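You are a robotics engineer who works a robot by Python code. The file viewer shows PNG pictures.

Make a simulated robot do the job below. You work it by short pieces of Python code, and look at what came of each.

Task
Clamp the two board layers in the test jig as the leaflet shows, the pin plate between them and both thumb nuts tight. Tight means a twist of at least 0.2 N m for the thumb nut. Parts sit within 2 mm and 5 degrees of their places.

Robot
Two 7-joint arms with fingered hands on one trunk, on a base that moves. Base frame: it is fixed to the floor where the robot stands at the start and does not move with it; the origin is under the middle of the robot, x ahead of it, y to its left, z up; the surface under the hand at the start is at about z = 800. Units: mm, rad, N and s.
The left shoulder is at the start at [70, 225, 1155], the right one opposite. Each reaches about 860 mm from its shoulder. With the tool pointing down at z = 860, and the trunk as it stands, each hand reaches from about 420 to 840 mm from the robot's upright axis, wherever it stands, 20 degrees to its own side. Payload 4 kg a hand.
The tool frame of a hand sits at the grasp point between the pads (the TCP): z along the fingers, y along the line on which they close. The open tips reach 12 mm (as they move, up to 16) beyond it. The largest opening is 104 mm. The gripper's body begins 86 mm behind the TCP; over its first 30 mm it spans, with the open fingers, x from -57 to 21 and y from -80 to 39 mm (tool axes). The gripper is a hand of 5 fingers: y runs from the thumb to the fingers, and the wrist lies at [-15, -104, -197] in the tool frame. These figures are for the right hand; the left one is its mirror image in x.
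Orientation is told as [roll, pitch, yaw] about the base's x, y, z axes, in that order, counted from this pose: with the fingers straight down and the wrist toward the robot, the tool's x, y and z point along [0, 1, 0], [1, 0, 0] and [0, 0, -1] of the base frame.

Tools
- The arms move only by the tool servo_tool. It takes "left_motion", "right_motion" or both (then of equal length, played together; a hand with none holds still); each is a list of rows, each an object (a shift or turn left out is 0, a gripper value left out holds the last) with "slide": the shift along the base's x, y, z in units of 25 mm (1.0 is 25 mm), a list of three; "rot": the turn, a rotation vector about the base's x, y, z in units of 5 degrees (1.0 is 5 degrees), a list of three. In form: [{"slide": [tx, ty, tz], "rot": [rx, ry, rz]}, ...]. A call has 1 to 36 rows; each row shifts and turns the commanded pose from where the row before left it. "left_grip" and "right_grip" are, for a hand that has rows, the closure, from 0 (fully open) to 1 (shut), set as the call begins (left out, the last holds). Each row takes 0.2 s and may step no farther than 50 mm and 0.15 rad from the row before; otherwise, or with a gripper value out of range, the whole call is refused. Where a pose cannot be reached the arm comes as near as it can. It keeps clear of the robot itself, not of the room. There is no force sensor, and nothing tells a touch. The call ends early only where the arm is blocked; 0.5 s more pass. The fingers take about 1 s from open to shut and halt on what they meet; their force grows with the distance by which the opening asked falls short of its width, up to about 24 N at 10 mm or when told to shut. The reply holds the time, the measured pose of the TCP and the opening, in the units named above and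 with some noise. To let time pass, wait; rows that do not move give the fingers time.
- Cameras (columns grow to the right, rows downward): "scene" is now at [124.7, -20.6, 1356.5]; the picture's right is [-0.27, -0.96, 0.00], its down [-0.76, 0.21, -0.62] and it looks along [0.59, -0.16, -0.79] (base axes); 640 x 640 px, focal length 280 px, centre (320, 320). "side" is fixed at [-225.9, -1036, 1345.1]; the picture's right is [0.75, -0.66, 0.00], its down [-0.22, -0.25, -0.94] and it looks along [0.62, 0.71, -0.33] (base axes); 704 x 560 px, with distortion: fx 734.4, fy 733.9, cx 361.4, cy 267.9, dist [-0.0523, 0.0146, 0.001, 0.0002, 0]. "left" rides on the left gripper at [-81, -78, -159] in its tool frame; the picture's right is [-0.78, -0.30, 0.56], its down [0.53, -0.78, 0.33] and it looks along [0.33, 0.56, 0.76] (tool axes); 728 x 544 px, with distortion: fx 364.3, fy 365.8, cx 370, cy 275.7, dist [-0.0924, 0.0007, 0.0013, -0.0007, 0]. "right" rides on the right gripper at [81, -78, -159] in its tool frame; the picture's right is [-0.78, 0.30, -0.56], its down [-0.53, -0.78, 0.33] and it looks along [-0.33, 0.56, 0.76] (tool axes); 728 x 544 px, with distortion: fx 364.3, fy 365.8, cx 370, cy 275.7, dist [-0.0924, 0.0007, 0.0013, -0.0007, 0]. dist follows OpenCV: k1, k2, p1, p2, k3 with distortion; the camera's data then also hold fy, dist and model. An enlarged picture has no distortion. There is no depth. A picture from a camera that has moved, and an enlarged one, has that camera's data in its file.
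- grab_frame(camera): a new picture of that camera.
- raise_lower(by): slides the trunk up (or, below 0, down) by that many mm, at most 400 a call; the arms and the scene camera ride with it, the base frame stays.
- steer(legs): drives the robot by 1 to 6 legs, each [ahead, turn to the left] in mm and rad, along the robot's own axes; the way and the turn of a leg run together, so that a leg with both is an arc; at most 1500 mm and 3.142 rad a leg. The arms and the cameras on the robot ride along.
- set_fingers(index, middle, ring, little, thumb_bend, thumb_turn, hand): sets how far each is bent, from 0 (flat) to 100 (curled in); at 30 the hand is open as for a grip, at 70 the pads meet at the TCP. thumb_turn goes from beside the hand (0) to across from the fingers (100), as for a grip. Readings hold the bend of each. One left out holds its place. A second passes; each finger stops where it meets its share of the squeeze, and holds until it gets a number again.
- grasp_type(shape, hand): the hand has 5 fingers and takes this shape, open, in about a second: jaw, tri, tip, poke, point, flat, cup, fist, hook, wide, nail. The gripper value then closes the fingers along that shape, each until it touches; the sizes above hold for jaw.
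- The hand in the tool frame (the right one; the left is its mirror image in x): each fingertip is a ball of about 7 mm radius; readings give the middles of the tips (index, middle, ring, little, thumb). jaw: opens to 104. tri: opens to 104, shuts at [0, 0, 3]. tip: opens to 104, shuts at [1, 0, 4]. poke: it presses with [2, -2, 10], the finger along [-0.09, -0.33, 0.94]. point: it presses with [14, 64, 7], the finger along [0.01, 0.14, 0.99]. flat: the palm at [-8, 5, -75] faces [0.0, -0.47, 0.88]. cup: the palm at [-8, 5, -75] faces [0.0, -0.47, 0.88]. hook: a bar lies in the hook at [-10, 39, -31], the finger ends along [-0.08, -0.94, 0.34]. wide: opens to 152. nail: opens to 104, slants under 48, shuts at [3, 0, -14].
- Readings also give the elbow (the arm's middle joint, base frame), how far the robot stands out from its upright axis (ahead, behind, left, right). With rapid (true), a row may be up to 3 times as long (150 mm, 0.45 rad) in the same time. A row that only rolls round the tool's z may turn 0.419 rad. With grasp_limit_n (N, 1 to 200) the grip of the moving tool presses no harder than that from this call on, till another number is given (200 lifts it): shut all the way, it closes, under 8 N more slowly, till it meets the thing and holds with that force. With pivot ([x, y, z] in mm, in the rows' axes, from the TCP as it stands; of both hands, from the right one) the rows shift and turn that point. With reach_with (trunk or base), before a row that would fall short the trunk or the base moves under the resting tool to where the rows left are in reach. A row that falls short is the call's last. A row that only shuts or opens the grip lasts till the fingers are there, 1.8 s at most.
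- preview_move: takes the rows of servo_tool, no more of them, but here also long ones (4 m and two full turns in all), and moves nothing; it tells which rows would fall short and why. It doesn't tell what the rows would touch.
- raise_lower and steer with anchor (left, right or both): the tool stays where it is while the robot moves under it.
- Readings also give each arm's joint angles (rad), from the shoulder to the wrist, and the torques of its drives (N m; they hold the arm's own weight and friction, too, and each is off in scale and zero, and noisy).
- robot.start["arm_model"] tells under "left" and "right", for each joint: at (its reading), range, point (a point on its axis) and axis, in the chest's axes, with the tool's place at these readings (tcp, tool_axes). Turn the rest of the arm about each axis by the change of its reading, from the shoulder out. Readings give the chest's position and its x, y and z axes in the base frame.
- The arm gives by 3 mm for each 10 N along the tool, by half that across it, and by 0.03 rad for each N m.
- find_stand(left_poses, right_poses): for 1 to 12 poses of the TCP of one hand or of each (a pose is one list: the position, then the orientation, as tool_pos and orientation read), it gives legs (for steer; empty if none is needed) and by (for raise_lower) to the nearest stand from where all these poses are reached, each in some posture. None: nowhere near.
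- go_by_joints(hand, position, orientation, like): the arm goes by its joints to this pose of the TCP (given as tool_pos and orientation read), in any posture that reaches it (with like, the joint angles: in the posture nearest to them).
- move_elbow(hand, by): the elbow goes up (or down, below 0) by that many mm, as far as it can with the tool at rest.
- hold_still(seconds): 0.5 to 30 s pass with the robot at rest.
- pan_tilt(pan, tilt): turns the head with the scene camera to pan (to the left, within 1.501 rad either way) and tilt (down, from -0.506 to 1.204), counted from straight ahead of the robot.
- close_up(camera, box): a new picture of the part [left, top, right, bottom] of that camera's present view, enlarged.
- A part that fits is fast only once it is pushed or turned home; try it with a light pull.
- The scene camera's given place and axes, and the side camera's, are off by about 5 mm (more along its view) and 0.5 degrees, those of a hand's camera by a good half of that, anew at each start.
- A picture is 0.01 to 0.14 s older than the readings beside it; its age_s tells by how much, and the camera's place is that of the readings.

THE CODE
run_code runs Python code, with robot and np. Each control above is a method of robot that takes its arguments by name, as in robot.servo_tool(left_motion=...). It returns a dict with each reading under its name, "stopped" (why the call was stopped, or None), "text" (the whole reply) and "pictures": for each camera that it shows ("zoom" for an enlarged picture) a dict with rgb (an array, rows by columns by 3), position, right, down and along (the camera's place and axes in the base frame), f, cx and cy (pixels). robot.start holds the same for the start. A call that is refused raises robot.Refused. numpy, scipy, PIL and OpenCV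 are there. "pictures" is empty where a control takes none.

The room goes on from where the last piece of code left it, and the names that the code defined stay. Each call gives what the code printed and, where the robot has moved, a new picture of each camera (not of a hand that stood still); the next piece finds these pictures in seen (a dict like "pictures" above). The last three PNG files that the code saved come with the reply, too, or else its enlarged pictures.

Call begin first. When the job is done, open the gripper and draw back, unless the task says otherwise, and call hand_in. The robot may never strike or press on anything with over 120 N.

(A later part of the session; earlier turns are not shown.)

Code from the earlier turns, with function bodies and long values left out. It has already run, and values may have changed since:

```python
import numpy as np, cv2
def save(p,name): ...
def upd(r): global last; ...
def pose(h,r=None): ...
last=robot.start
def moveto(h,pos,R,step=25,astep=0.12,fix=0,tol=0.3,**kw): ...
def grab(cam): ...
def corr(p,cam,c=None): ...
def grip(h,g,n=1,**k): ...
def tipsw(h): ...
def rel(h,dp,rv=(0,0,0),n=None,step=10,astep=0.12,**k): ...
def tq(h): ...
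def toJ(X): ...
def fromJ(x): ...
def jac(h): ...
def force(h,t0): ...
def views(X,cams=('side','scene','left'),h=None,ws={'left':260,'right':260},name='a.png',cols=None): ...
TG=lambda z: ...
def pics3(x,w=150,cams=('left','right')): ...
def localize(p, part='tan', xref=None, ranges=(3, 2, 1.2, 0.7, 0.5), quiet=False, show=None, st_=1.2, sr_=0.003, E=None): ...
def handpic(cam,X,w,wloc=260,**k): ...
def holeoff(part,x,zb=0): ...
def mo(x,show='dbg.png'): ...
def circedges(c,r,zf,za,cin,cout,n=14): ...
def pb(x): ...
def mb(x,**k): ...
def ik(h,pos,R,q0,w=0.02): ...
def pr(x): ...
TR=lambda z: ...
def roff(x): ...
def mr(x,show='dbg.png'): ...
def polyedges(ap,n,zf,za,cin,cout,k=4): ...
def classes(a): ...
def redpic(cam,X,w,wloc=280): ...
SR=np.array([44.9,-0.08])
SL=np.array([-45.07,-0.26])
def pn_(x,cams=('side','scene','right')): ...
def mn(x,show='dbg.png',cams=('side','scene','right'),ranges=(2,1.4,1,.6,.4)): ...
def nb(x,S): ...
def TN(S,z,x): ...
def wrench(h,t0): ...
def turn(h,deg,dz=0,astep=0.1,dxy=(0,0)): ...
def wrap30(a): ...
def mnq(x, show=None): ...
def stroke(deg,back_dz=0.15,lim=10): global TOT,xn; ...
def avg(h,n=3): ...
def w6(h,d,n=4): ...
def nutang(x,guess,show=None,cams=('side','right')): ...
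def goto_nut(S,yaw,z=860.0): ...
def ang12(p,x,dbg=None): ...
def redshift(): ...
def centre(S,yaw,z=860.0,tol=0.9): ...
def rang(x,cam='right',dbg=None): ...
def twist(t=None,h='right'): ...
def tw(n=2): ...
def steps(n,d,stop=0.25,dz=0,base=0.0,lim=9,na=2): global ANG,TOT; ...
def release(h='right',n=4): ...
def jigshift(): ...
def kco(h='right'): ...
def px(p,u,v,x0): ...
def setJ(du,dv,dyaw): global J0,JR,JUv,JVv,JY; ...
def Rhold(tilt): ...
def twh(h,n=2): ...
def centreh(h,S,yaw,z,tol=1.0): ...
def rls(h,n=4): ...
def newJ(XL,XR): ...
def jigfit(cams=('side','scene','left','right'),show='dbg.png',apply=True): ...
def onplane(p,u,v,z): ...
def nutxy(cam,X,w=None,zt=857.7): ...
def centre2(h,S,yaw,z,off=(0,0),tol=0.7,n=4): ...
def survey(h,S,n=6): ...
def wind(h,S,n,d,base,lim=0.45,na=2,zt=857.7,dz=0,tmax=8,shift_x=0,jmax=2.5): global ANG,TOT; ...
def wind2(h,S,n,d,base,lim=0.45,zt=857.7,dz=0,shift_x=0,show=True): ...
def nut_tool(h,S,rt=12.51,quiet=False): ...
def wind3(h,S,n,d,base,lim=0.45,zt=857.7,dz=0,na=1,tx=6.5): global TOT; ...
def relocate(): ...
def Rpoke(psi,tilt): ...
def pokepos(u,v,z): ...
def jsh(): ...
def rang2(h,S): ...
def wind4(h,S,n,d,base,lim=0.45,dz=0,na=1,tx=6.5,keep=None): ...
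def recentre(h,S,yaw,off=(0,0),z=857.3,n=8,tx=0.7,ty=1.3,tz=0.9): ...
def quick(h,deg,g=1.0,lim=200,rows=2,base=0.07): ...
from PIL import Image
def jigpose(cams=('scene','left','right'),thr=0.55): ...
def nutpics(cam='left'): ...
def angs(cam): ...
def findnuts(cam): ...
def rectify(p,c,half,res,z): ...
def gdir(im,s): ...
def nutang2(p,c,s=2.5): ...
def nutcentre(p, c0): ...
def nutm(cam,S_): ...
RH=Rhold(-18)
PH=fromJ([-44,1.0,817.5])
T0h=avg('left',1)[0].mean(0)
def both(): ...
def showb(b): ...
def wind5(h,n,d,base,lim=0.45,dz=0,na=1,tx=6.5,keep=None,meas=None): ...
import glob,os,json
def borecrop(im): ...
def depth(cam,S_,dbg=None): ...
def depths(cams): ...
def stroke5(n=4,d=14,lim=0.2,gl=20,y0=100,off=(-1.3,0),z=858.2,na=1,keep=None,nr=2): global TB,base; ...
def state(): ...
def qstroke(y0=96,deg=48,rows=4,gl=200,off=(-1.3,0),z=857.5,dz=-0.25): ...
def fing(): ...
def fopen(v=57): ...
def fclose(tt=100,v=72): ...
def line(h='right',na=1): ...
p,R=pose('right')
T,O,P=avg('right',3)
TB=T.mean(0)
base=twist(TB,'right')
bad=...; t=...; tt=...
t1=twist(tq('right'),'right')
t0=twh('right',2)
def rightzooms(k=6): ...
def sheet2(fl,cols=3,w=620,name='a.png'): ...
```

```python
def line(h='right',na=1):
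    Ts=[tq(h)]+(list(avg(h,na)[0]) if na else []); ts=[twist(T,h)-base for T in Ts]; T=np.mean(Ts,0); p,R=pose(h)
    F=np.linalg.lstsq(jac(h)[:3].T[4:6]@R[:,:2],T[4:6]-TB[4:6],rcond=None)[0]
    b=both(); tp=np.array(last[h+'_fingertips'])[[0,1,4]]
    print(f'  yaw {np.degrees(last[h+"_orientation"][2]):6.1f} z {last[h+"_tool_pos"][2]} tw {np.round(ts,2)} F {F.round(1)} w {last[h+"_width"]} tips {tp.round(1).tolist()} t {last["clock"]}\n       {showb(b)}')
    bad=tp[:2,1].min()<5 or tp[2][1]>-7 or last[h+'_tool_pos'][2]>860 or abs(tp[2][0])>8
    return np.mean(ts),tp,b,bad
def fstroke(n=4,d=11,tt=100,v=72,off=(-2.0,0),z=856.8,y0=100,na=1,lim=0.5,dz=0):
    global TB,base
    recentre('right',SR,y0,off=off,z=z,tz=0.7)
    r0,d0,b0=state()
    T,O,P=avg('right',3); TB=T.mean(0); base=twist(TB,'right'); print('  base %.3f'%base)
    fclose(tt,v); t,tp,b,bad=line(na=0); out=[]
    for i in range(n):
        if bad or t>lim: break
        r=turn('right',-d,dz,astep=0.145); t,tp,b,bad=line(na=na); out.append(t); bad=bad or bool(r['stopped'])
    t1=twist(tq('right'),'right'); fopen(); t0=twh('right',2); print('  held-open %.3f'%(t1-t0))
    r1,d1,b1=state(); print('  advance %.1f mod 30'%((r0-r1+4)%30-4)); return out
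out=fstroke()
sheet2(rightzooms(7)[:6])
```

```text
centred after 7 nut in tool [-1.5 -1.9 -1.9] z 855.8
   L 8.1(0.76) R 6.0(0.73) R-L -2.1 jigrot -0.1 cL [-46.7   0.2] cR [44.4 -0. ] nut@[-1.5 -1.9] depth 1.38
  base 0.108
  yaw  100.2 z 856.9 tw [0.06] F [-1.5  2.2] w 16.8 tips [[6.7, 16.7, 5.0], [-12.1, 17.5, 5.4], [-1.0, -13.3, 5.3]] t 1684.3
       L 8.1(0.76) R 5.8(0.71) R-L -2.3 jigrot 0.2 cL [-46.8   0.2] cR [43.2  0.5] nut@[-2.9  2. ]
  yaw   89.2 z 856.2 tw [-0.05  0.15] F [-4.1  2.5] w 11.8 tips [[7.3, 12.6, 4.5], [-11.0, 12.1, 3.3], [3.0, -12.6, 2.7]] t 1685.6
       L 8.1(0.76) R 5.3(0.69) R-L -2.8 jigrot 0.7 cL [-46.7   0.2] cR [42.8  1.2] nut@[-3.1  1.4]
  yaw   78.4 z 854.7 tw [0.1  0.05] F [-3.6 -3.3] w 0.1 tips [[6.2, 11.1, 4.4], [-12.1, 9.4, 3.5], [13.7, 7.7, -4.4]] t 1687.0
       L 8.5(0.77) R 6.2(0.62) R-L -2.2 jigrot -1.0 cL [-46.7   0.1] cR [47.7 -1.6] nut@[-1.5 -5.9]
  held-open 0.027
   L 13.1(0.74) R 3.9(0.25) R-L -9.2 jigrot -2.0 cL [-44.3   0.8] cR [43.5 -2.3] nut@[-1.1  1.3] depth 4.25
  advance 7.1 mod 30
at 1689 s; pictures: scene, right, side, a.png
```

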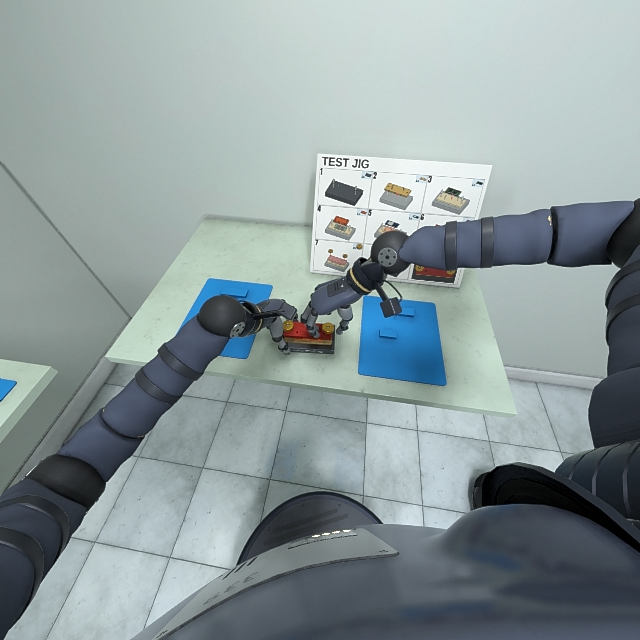

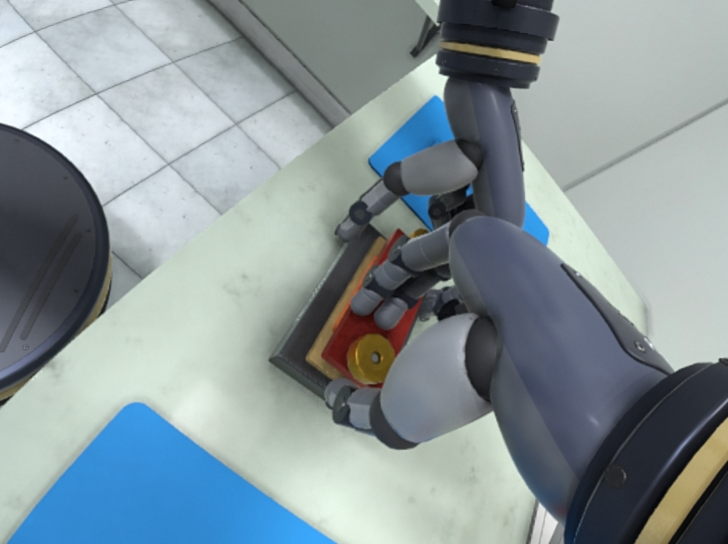

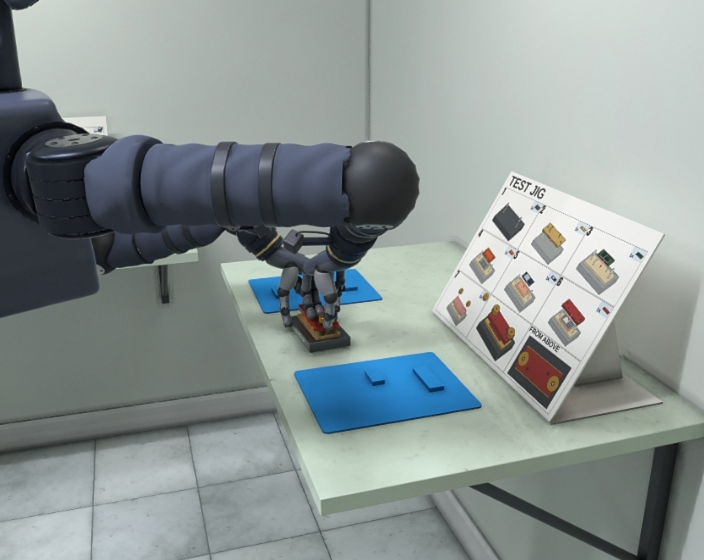

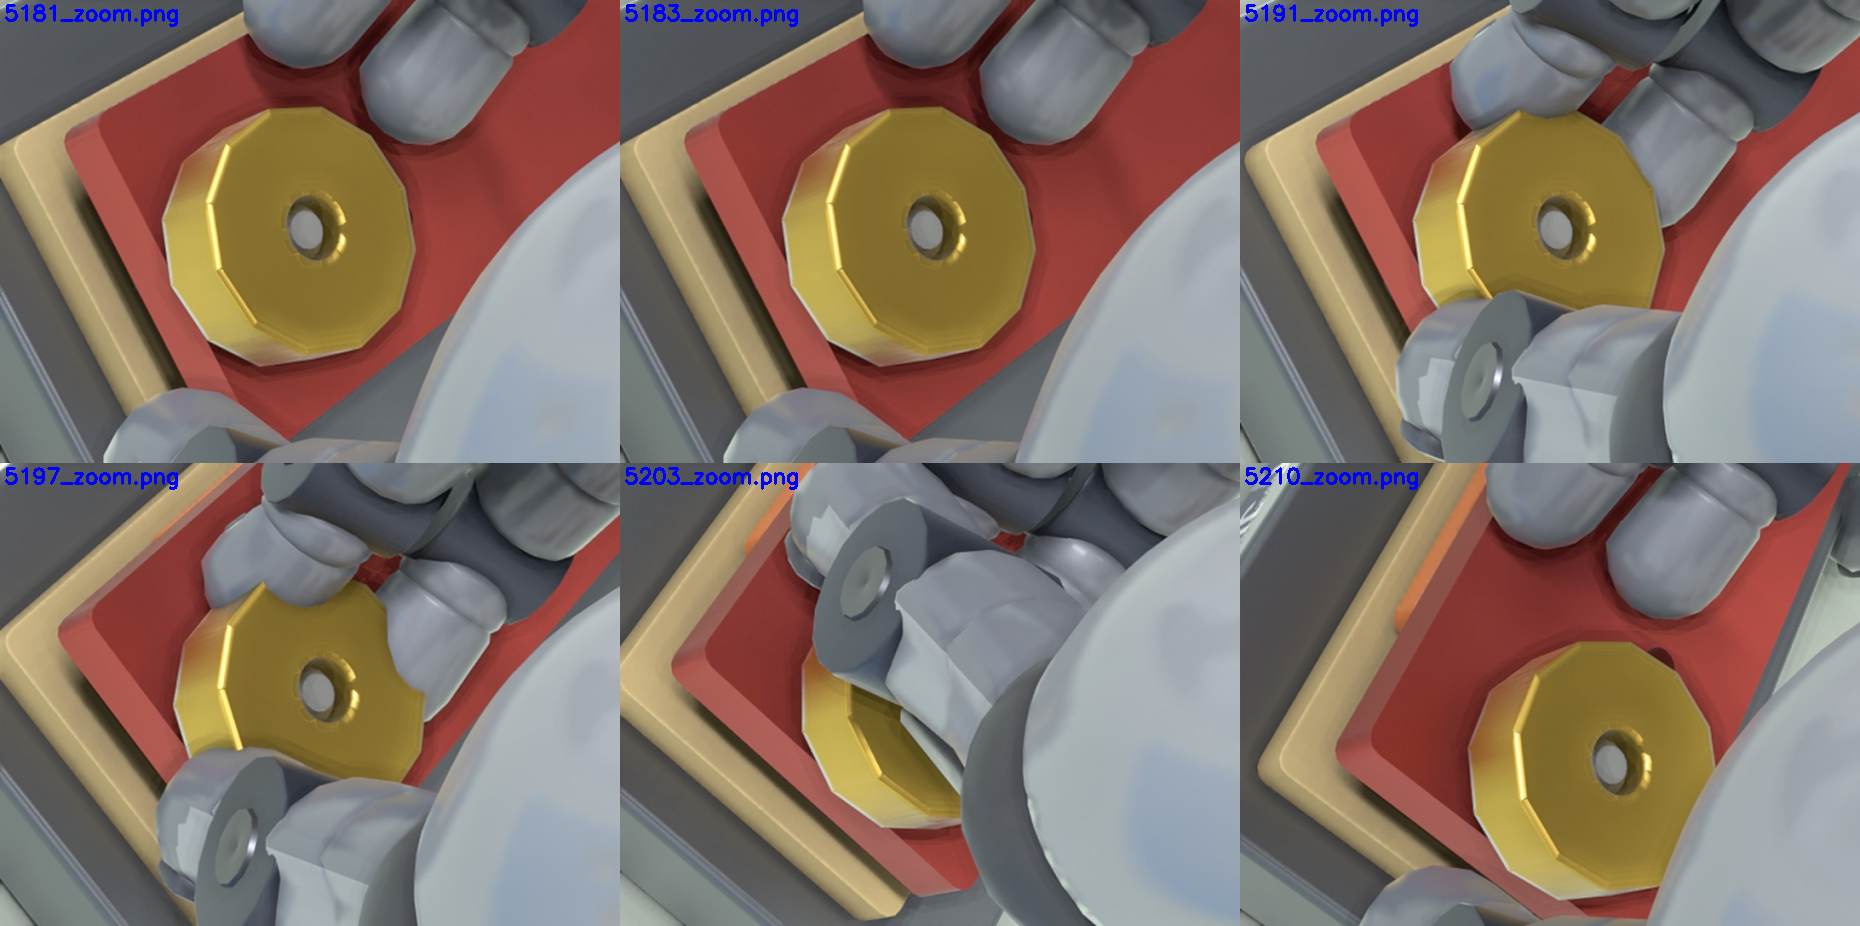

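```python
rel('right',[0,0,35],step=10)
upd(robot.grasp_type(shape='tri',hand='right')); grip('right',0.62)
pl_=corr(grab('left'),'left'); pr_=corr(grab('right'),'right')
cL=nutm('left',SL)[0]
best=None
for dv in (0,4,8,-4):
    c,a,q,a0,s,p=nutm('right',(SR[0]+1,SR[1]+dv)); print(dv,c.round(1),round(s,2),round(q,2))
    if s>0.55 and q>0.55: break
newJ(fromJ([cL[0],cL[1]-.3,0]),fromJ([c[0],c[1]-1.0,0]))
state()
print(np.array([toJ(t) for t in tipsw('left')]).round(1), force('left',T0h), last['left_width'])
ps=views(fromJ([0,0,840]),cams=('side','left','right'),ws={'side':118,'left':330,'right':260})
```

```text
0 [48.1  2.6] 0.33 0.42
4 [48.1  5.7] 0.43 0.62
8 [44.   8.8] 0.69 0.75
J [ 498.165 -100.464    0.   ] -19.11187881937641 moved 3.519394027973755 4.718121180623587
   L 7.6(0.75) R 4.3(0.74) R-L -3.3 jigrot 0.5 cL [-44.9   0.1] cR [44.7  0.9] nut@[-9.6 -1.7] depth 1.43
[[ -35.2   40.7  817.2]
 [ -50.4   41.4  813.5]
 [ -90.5   -2.1  874.6]
 [-102.9   -2.4  875.6]
 [ -46.8  -40.9  816.6]] [ 1.615 -5.414 -1.462] 65.3
at 1693 s; pictures: scene, right, side, a.png
```

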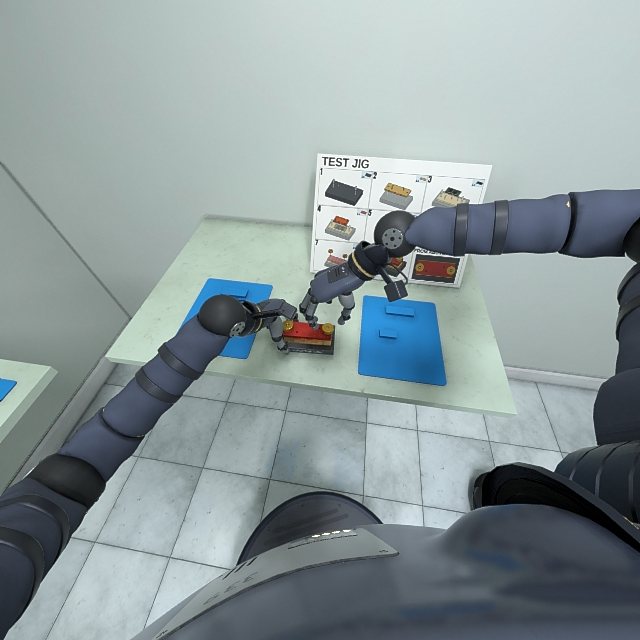

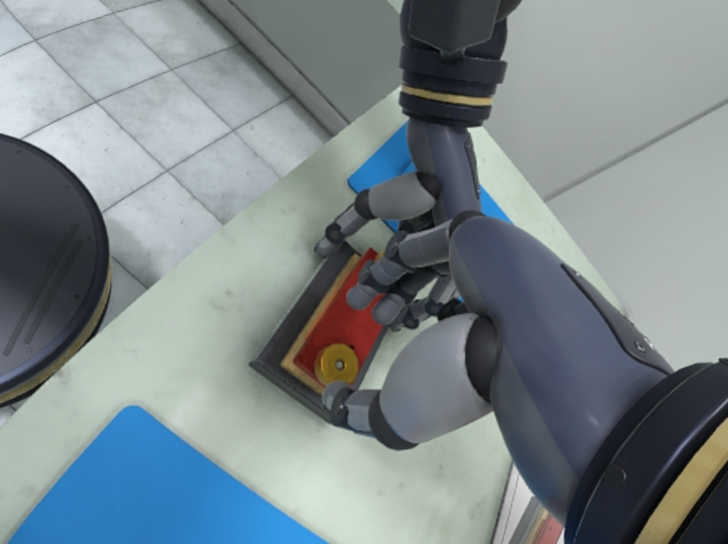

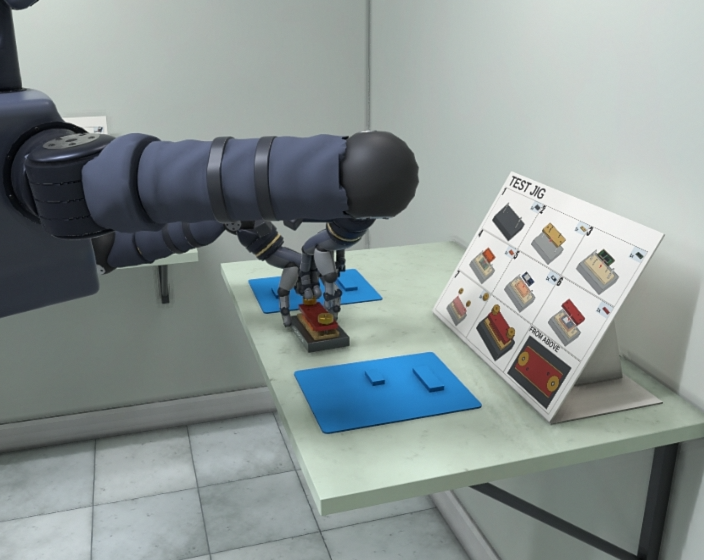

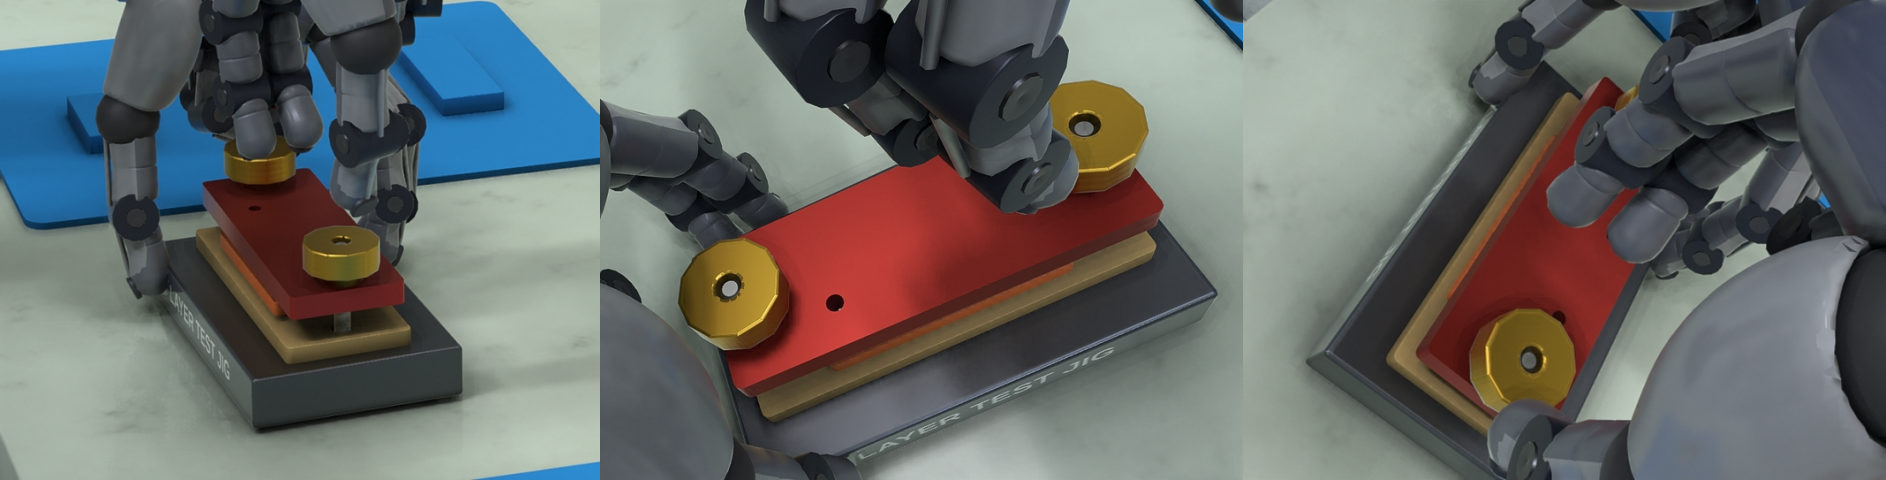

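```python
def rehold():
    global T0h,RH,PH
    grip('left',0.14,grasp_limit_n=200)
    RH=Rhold(-18); PH=fromJ([-44,0.5,817.0]); moveto('left',PH,RH,step=8,fix=1)
    T0h=avg('left',1)[0].mean(0)
    grip('left',0.27,grasp_limit_n=10); grip('left',0.48,grasp_limit_n=25)
    print('  left tips',np.array([toJ(t) for t in tipsw('left')])[[0,1,4]].round(1).tolist(),last['left_width'])
def refixJ():
    cL,aL,qL,_,sL,_=nutm('left',SL)
    for dv in (0,4,-4,8,-8):
        c,a,q,a0,s,p=nutm('right',(SR[0],SR[1]+dv))
        if s>0.5 and q>0.55: break
    else: print('  right nut not found'); return False
    newJ(fromJ([cL[0],cL[1]-.3,0]),fromJ([c[0],c[1]-1.0,0])); return True
def tstroke(n=5,d=12,gl=20,y0=104,off=(-1.3,0),z=857.0,na=1,keep=None,dz=0,lim=0.5):
    global TB,base
    grip('right',0.62,grasp_limit_n=200)
    recentre('right',SR,y0,off=off,z=z,tz=0.7)
    grip('right',0.68)
    r0,d0,b0=state()
    T,O,P=avg('right',2); TB=T.mean(0); base=0.105; print('  base %.3f'%twist(TB,'right'))
    grip('right',1.0,grasp_limit_n=gl)
    out=wind5('right',n,d,base,lim=lim,na=na,keep=keep,dz=dz)
    t1=twist(tq('right'),'right'); grip('right',0.64,grasp_limit_n=200); t0=twh('right',1); print('  held-open %.3f'%(t1-t0))
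    refixJ(); r1,d1,b1=state(); print('  advance %.1f mod 30'%((r0-r1+4)%30-4)); return out
rehold(); refixJ()
turn('right',104-np.degrees(last['right_orientation'][2]),astep=0.14)
p,R=pose('right'); X,t=nut_tool('right',SR)
rel('right',np.r_[R[:2,:2]@(t[:2]-[-1.3,0]),0],step=12)
p,R=pose('right'); X,t=nut_tool('right',SR)
rel('right',np.r_[R[:2,:2]@(t[:2]-[-1.3,0]),868-p[2]],step=12)
out=tstroke()
save(np.zeros((8,8,3),'uint8'),'a.png')
```

```text
left tips [[-34.8, 41.8, 816.9], [-51.2, 42.1, 811.1], [-43.5, -41.3, 814.9]] 69.5
J [498.805 -99.896   0.   ] -21.16241154849585 moved 3.253393439106285 2.667588451504148
   nut in tool [-6.  -5.4 34.6] by size [-8.  -3.7 39.1] sc 0.58 r 12.22 yaw 103.7
   nut in tool [-2.5 -0.5 33.9] by size [-2.2 -0.8 33.1] sc 0.62 r 12.56 yaw 103.7
   centred after 7 nut in tool [-0.   1.2 -1.5] z 856.2
   L 9.7(0.77) R 7.2(0.74) R-L -2.5 jigrot 0.7 cL [-44.8   0.1] cR [45.   1.2] nut@[-0.1  1. ] depth 1.42
  base 0.123
  start L 9.7(0.76) R 7.4(0.64) R-L -2.3 jigrot 0.7 cL [-44.9   0.1] cR [44.8  1.2] nut@[-0.1  1.6] twist 0.009 w 17.7 [[10.0, 14.9, 3.5], [-9.5, 14.5, 3.4], [1.1, -15.8, 1.9]]
  yaw   92.1 z 855.3 tw [0.08 0.06] F [-3.7  2.8] w 17.1 tips [[9.8, 14.0, 3.1], [-9.5, 14.5, 3.4], [-1.4, -15.2, 2.4]]
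       L 9.7(0.77) R 6.6(0.70) R-L -3.0 jigrot 0.2 cL [-44.9   0.3] cR [45.6  0.6] nut@[0.8 1.3]
  yaw   80.0 z 856.3 tw [0.18 0.11] F [-2.   3.1] w 16.0 tips [[10.1, 15.6, 3.8], [-8.2, 14.5, 2.8], [-2.1, -16.5, 1.6]]
       L 9.8(0.77) R 5.5(0.66) R-L -4.2 jigrot 1.9 cL [-43.8  -1.6] cR [45.2  1.3] nut@[0.4 0.4]
  yaw   68.2 z 856.4 tw [0.33 0.22] F [-0.1  3.5] w 15.6 tips [[7.8, 16.0, 3.9], [-9.2, 10.8, 1.9], [-2.0, -14.8, 2.0]]
       L 8.2(0.77) R 4.0(0.67) R-L -4.1 jigrot -0.4 cL [-42.3  -1.2] cR [46.5 -1.7] nut@[ 4.1 -0.1]
  yaw   55.6 z 855.9 tw [0.2  0.13] F [2.6 7.5] w 10.4 tips [[9.1, 15.5, 3.5], [-9.3, 3.2, -0.7], [2.3, -11.5, 2.0]]
       L 6.1(0.76) R 10.2(0.25) R-L 4.0 jigrot 3.2 cL [-44.4  -2. ] cR [48.1  3.2] nut@[ 1.9 -0.5]
  held-open 0.102
J [495.236 -98.687   0.   ] -22.582579392716532 moved 2.492447414458171 1.2474206072834662
   L 8.6(0.77) R 5.0(0.76) R-L -3.5 jigrot 0.6 cL [-45.1   0. ] cR [44.9  0.9] nut@[ 5.8 -1.1] depth 1.47
  advance 1.0 mod 30
at 1717 s; pictures: scene, right, left, side, a.png
```

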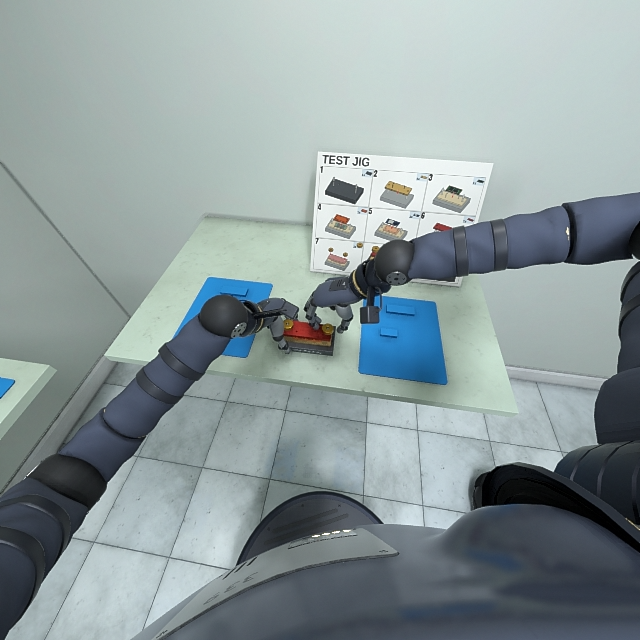

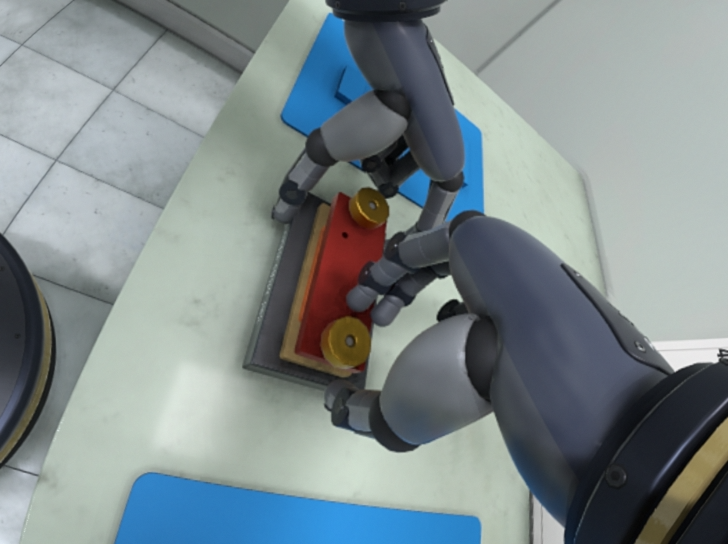

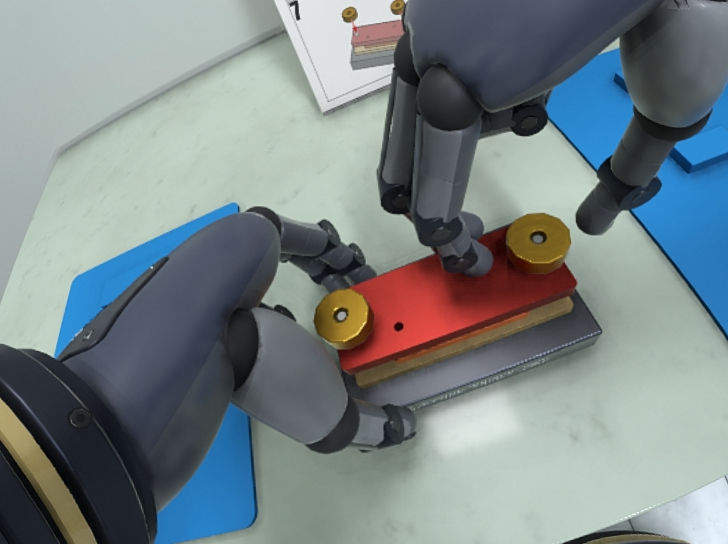

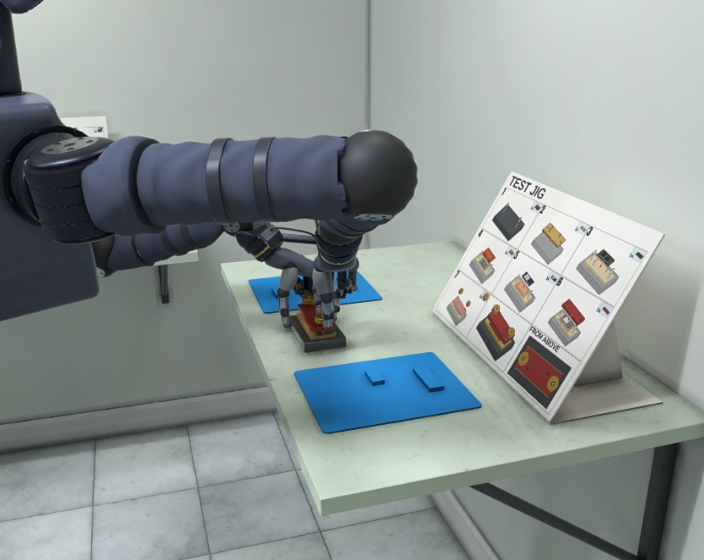

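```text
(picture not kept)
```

```python
rel('right',[0,0,0.1],n=1,grasp_limit_n=20)
p,R=pose('right'); X,t=nut_tool('right',SR)
rel('right',np.r_[R[:2,:2]@(t[:2]-[-1.3,0]),0],n=1)
fopen(56)
def fstroke2(seq,v=66,off=(-1.0,0),z=857.2,y0=104,na=1):
    global TB,base
    recentre('right',SR,y0,off=off,z=z,tz=0.8,tx=0.9)
    r0,d0,b0=state()
    T,O,P=avg('right',2); TB=T.mean(0); base=0.105; print('  base %.3f'%twist(TB,'right'))
    fclose(100,v); t,tp,b,bad=line(na=0); out=[]
    for s in seq:
        if bad: break
        if s>50: fclose(s,v); print('   thumb_turn',s); t,tp,b,bad=line(na=0)
        else: r=turn('right',-s,astep=0.145); t,tp,b,bad=line(na=na); bad=bad or bool(r['stopped'])
        out.append(t)
    t1=twist(tq('right'),'right'); fopen(56); t0=twh('right',1); print('  held-open %.3f'%(t1-t0))
    refixJ(); r1,d1,b1=state(); print('  advance %.1f mod 30'%((r0-r1+4)%30-4)); return out
out=fstroke2([24,8,98,8,8,8],na=0)
sheet2(rightzooms(10)[:9],cols=3,w=560)
```

```text
nut in tool [ 5.8 -1.1  0.2] by size [ 6.4 -1.6 -1. ] sc 0.65 r 12.60 yaw 55.7
   centred after 4 nut in tool [-1.5 -0.  -1.1] z 856.6
   L 8.6(0.77) R 5.5(0.72) R-L -3.1 jigrot 0.7 cL [-45.2   0. ] cR [44.9  1.1] nut@[-1.6  0. ] depth 1.45
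  base 0.096
  yaw  103.9 z 856.7 tw [-0.04] F [0.4 1.6] w 13.2 tips [[6.2, 15.0, 5.5], [-11.5, 11.3, 3.1], [-0.6, -12.4, 4.8]] t 1725.1
       L 8.6(0.77) R 5.0(0.75) R-L -3.6 jigrot -0.1 cL [-45.2  -0.1] cR [45.5 -0.2] nut@[-0.4  0.9]
  yaw   80.3 z 856.0 tw [0.06] F [-5.5 -0.9] w 8.2 tips [[6.8, 8.7, 3.9], [-10.7, 14.2, 4.7], [3.2, -12.9, 3.5]] t 1726.2
       L 10.0(0.77) R 6.3(0.63) R-L -3.7 jigrot 0.9 cL [-44.5  -0.1] cR [45.2  1.3] nut@[-3.1 -0.1]
  yaw   72.0 z 856.1 tw [0.04] F [-6. -1.] w 9.8 tips [[6.7, 8.2, 3.6], [-10.7, 14.3, 4.9], [-3.4, -15.2, 3.9]] t 1726.9
       L 12.2(0.77) R 12.2(0.12) R-L -0.1 jigrot -0.9 cL [-43.2  -1.2] cR [43.6 -2.5] nut@[0.8 1.7]
   thumb_turn 98
  yaw   72.2 z 856.9 tw [0.09] F [-3.7 -3.5] w 16.6 tips [[7.2, 11.7, 5.5], [-10.1, 13.0, 5.2], [0.8, -19.4, 5.6]] t 1728.2
       L 12.1(0.77) R 13.1(0.41) R-L 1.1 jigrot 1.0 cL [-43.1  -0.6] cR [44.6  1. ] nut@[-1.  -1.5]
  yaw   64.1 z 856.2 tw [0.19] F [-4.2 -2.1] w 15.8 tips [[7.8, 11.8, 4.5], [-11.9, 14.1, 3.8], [2.0, -17.3, 4.2]] t 1728.9
       L 12.1(0.77) R 8.8(0.40) R-L -3.3 jigrot 2.9 cL [-44.4  -1.1] cR [48.6  3.7] nut@[-3.8 -3.1]
  yaw   56.1 z 856.3 tw [0.07] F [-4.6  0.4] w 14.6 tips [[7.0, 11.0, 4.3], [-11.9, 12.9, 3.8], [1.6, -18.7, 4.2]] t 1729.6
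       L 11.7(0.77) R 0.5(0.25) R-L -11.2 jigrot 1.3 cL [-44.3  -0.5] cR [45.2  1.5] nut@[-1.4  0.2]
  yaw   48.1 z 856.0 tw [0.04] F [-1.1  0.1] w 14.9 tips [[7.6, 11.5, 3.7], [-10.6, 11.5, 4.7], [1.9, -17.6, 4.5]] t 1730.5
       L 11.7(0.77) R 8.0(0.34) R-L -3.7 jigrot 2.5 cL [-43.4   0.2] cR [44.4  4.1] nut@[-2.6  1.5]
  held-open 0.039
J [ 497.152 -101.534    0.   ] -20.058343506208505 moved 4.440603181332499 3.771656493791493
   L 9.2(0.77) R 6.0(0.73) R-L -3.2 jigrot 0.6 cL [-44.6   0. ] cR [44.4  1. ] nut@[-5.9  1.7] depth 1.42
  advance 0.1 mod 30
at 1732 s; pictures: scene, right, side, a.png
```

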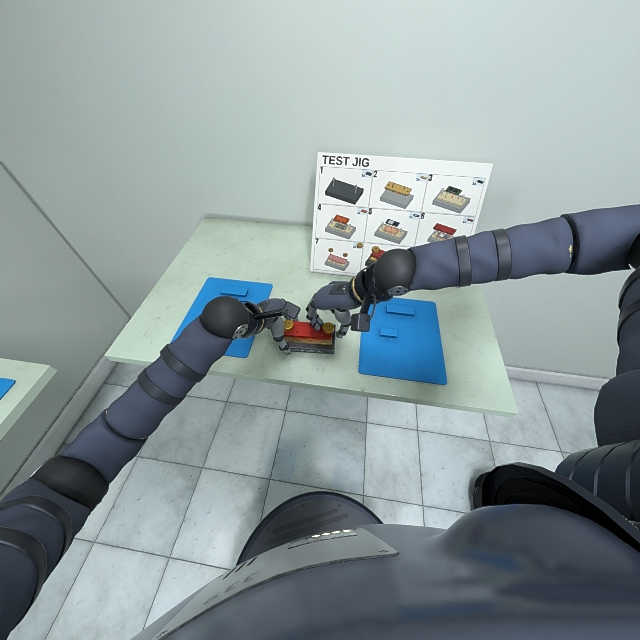

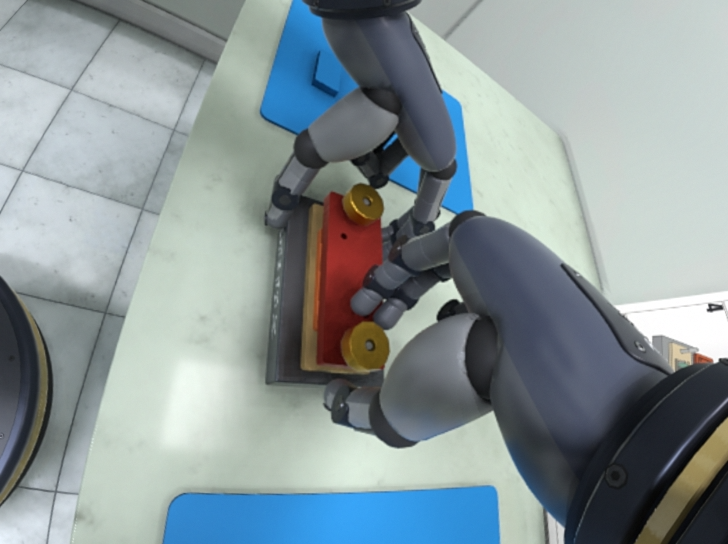

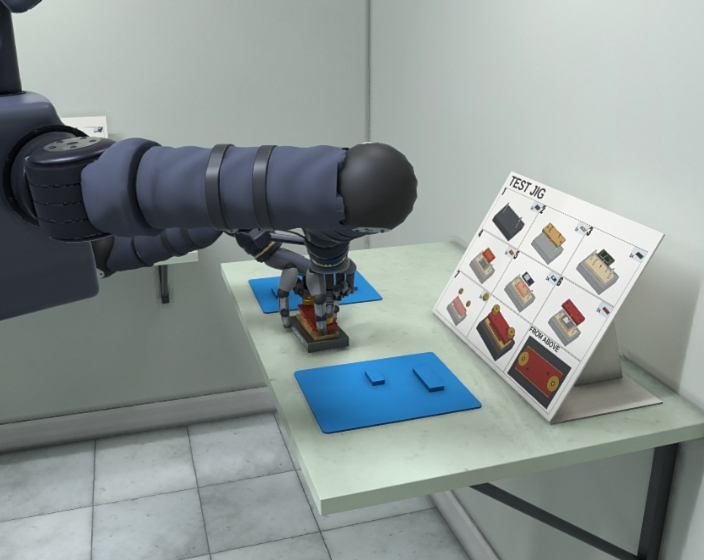

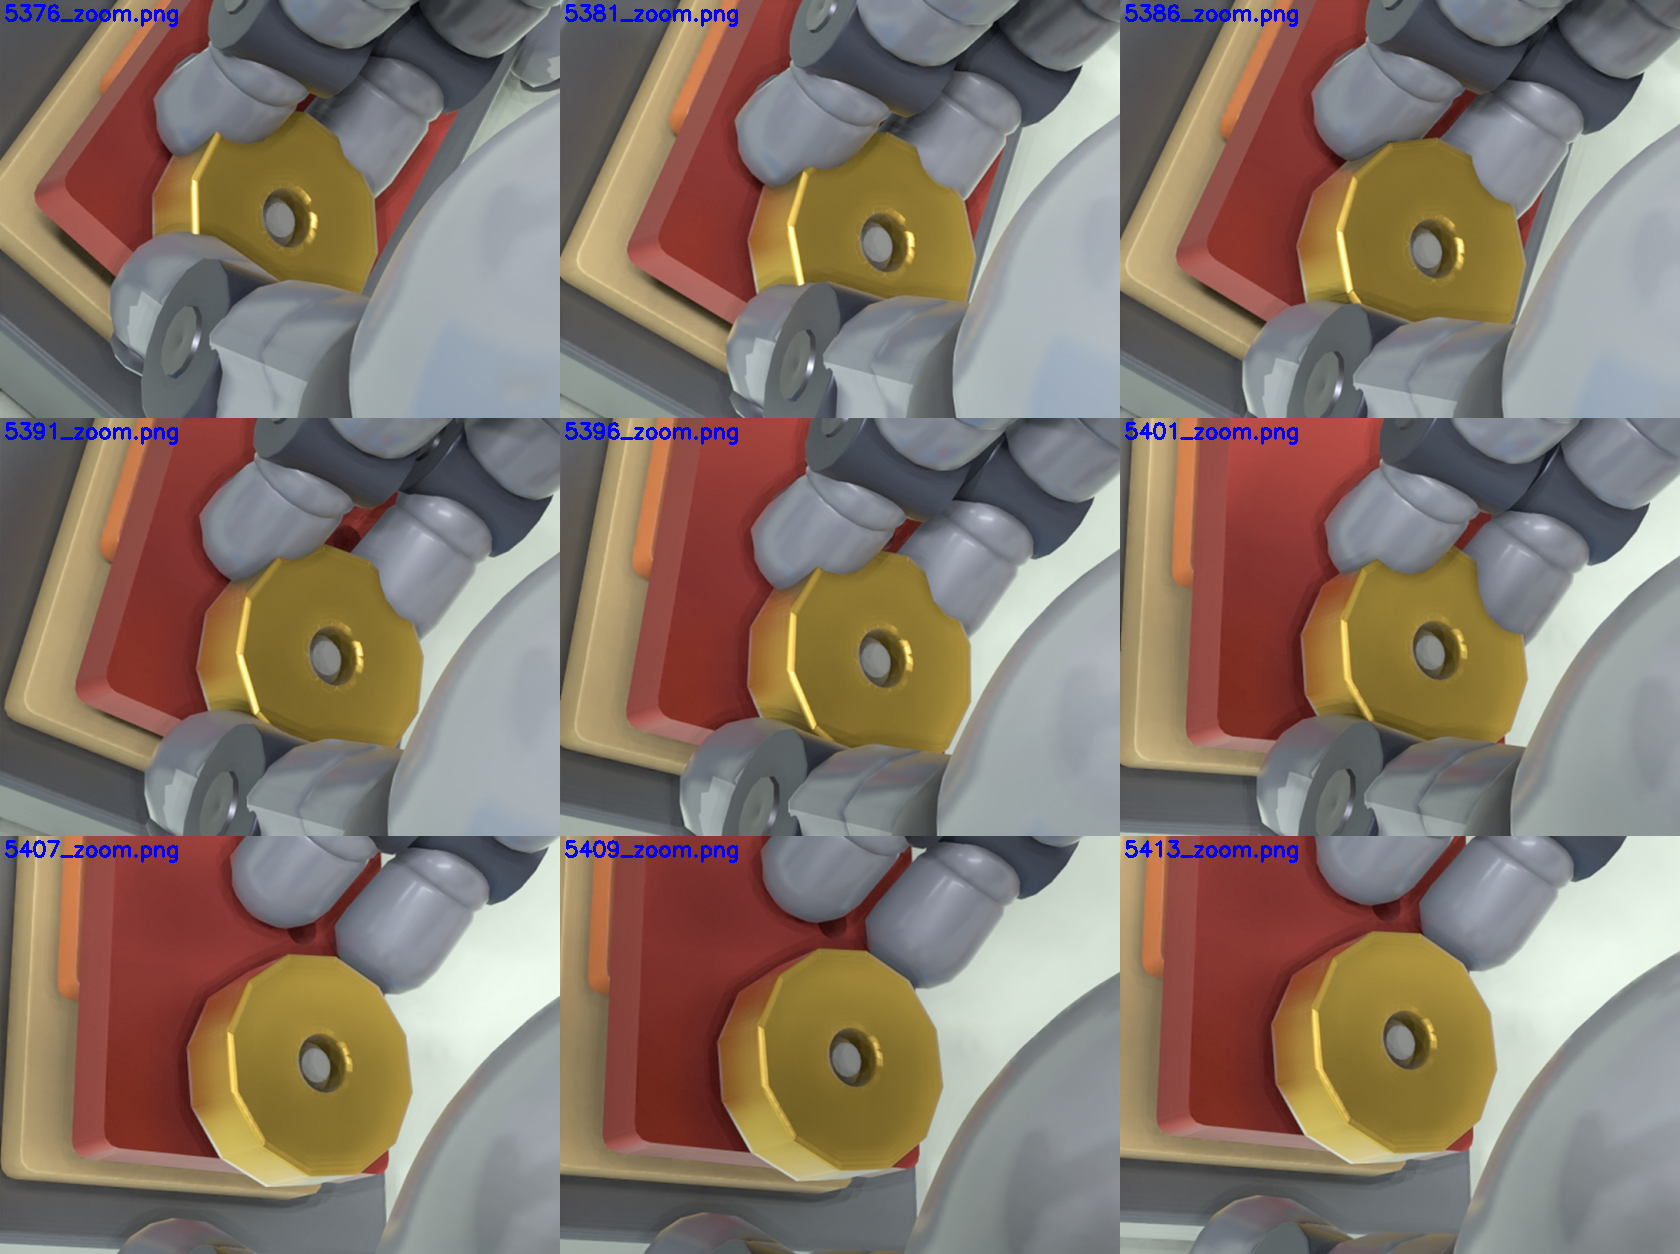

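```python
rel('right',[0,0,35],step=10)
turn('right',104-np.degrees(last['right_orientation'][2]),astep=0.14)
p,R=pose('right'); rel('right',-R[:,1]*25+[0,0,10],step=15)
upd(robot.grasp_type(shape='jaw',hand='right')); grip('right',0.62,grasp_limit_n=200)
print(np.array(last['right_fingertips']))
rehold(); refixJ()
for zz in (885,868):
    p,R=pose('right'); X,t=nut_tool('right',SR)
    rel('right',np.r_[R[:2,:2]@(t[:2]-[-2.5,0]),zz-p[2]],step=12)
print(np.array([toJ(t) for t in tipsw('right')]).round(1))
ps=views(fromJ([0,0,850]),cams=('side','scene','left'),h='right',ws={'side':140,'left':400})
```

```text
[[  5.3  27.8   4.4]
 [-10.6  25.8   3.9]
 [-27.4  28.2   0.5]
 [-41.6  28.9 -11.8]
 [  0.5 -27.9   2.5]]
  left tips [[-34.5, 39.8, 814.8], [-51.5, 40.5, 809.0], [-43.9, -42.8, 813.8]] 64.0
J [ 496.227 -100.6      0.   ] -18.75083732159824 moved 3.626957311894622 5.079162678401758
   nut in tool [-4.4 22.2 44.5] by size [-4.1 21.8 43.8] sc 0.66 r 12.56 yaw 104.0
   nut in tool [-2.3 -1.  26.7] by size [-1.9 -1.3 25.8] sc 0.67 r 12.57 yaw 104.0
[[ 27.  -20.7 863.3]
 [ 19.   -6.9 863.4]
 [  9.    6.6 867.3]
 [  0.8  18.2 879.7]
 [ 71.2  13.4 864.8]]
at 1746 s; pictures: scene, right, left, side, a.png
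```

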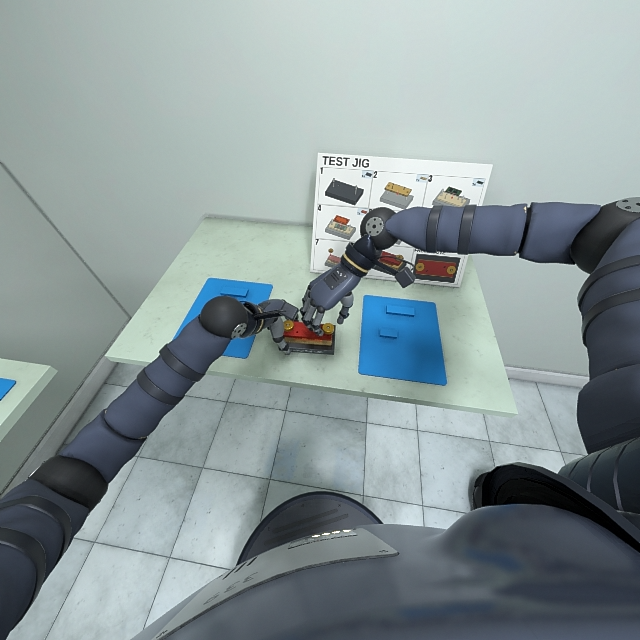

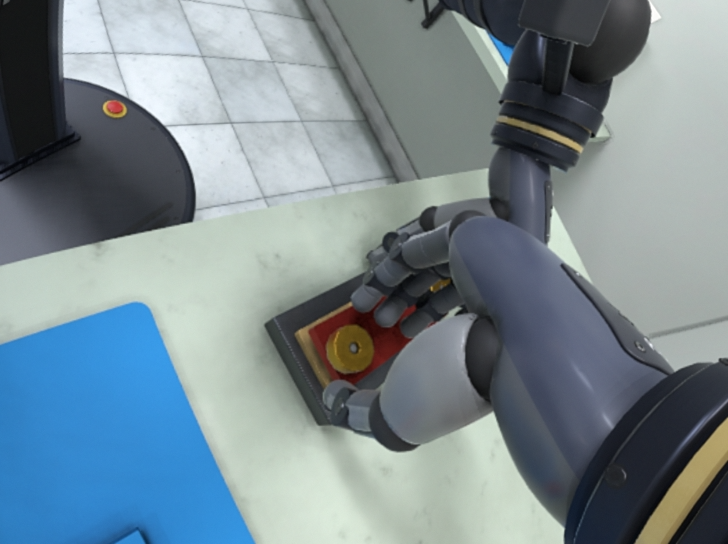

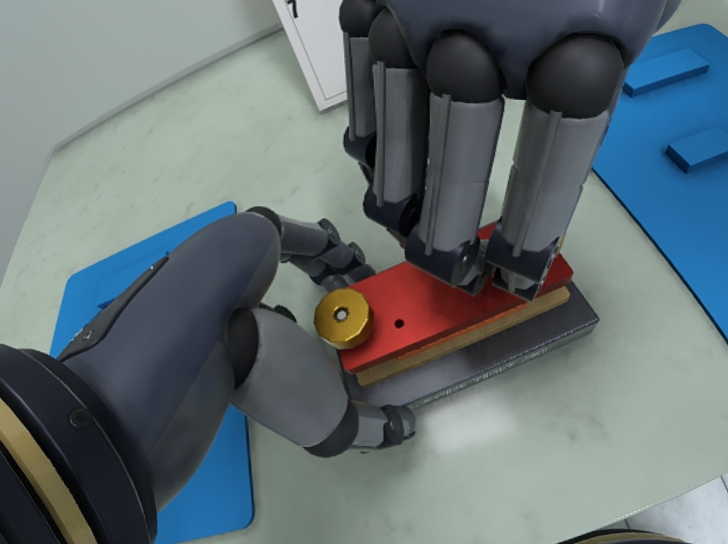

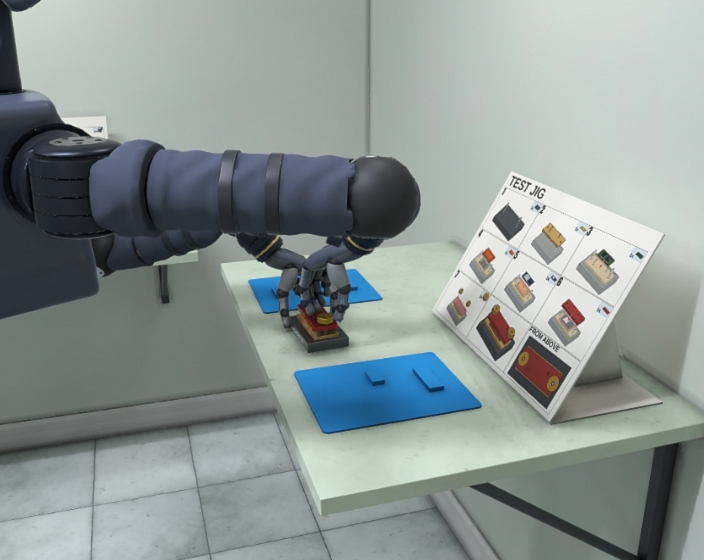

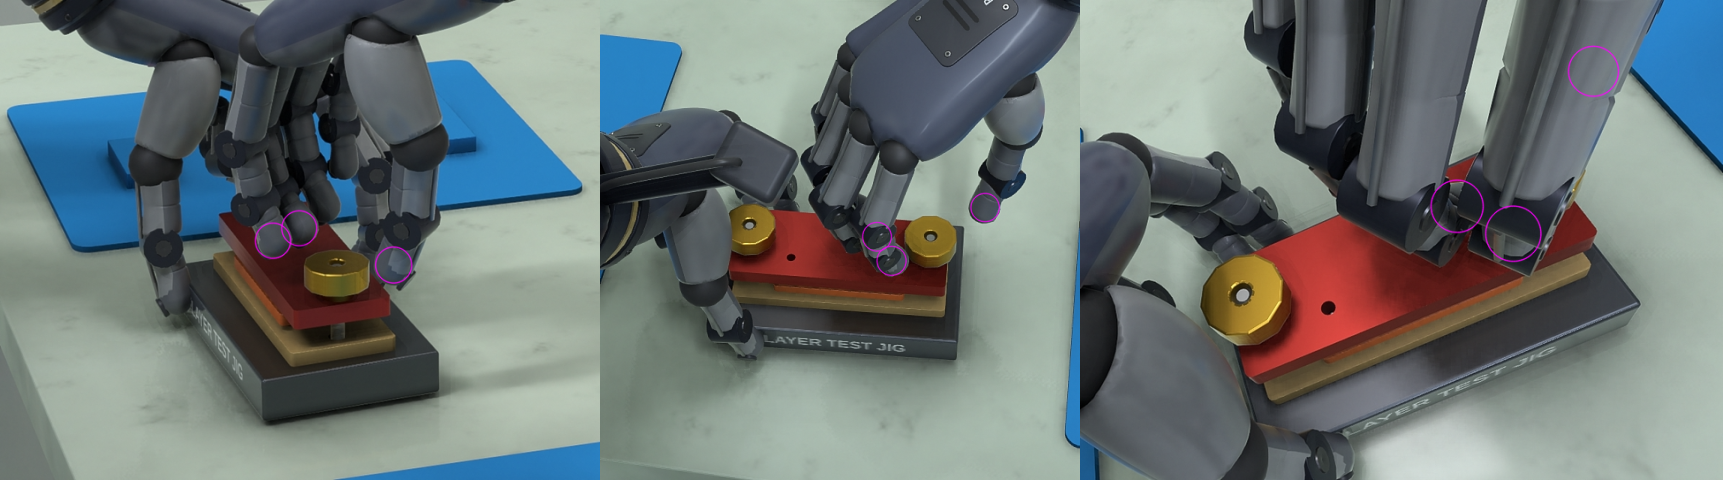

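```python
out=tstroke(n=5,d=12,gl=20,y0=104,off=(-2.0,0),z=857.6,na=1)
sheet2(rightzooms(9)[:6],cols=3,w=560)
```

```text
centred after 6 nut in tool [-2.2 -0.1  0. ] z 857.7
   L 7.6(0.76) R 4.7(0.73) R-L -2.9 jigrot 0.4 cL [-45.3  -0. ] cR [43.9  0.6] nut@[-2.2  0.1] depth 1.39
  base 0.120
  start L 7.6(0.76) R 4.9(0.61) R-L -2.7 jigrot 0.5 cL [-45.4  -0. ] cR [44.1  0.7] nut@[-2.1 -0.7] twist -0.043 w 17.6 [[5.4, 16.0, 3.8], [-11.3, 14.9, 4.3], [0.8, -18.7, 3.0]]
  yaw   92.2 z 856.7 tw [0.18 0.09] F [-3.   3.6] w 14.7 tips [[8.0, 15.1, 4.2], [-11.9, 14.5, 3.7], [-2.0, -16.1, 1.6]]
       L 7.7(0.76) R 3.9(0.72) R-L -3.8 jigrot -0.4 cL [-45.9   3. ] cR [43.1  2.3] nut@[-4.7  0. ]
  yaw   80.2 z 856.6 tw [0.25 0.15] F [-0.8  3.6] w 14.1 tips [[8.0, 15.1, 4.2], [-11.1, 14.7, 2.5], [-3.0, -15.7, 1.8]]
       L 7.7(0.76) R 3.3(0.64) R-L -4.5 jigrot -1.4 cL [-45.9   2.9] cR [44.1  0.7] nut@[-1.3  0.9]
  yaw   68.2 z 857.7 tw [0.31 0.12] F [-0.1  4.7] w 14.5 tips [[5.0, 16.8, 3.8], [-10.6, 11.6, 3.2], [-0.7, -16.0, 1.7]]
       L 6.0(0.77) R 0.3(0.66) R-L -5.7 jigrot -2.5 cL [-44.4   2. ] cR [44.6 -1.9] nut@[2.6 0.6]
  yaw   56.1 z 857.6 tw [0.17 0.17] F [3.  8.1] w 12.3 tips [[5.4, 16.2, 3.8], [-10.1, 6.9, 0.6], [2.5, -14.8, 2.6]]
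       L 3.6(0.77) R -8.7(0.19) R-L -12.3 jigrot 0.9 cL [-44.8   2.3] cR [43.8  3.7] nut@[0.4 3.3]
  held-open 0.292
J [494.074 -99.262   0.   ] -23.448818857060974 moved 3.765326928738466 0.38118114293902394
   L 9.2(0.77) R 4.3(0.76) R-L -4.9 jigrot 0.5 cL [-45.7   0. ] cR [45.5  0.9] nut@[ 4.2 -1.8] depth 1.37
  advance 1.9 mod 30
at 1760 s; pictures: scene, right, side, a.png
```

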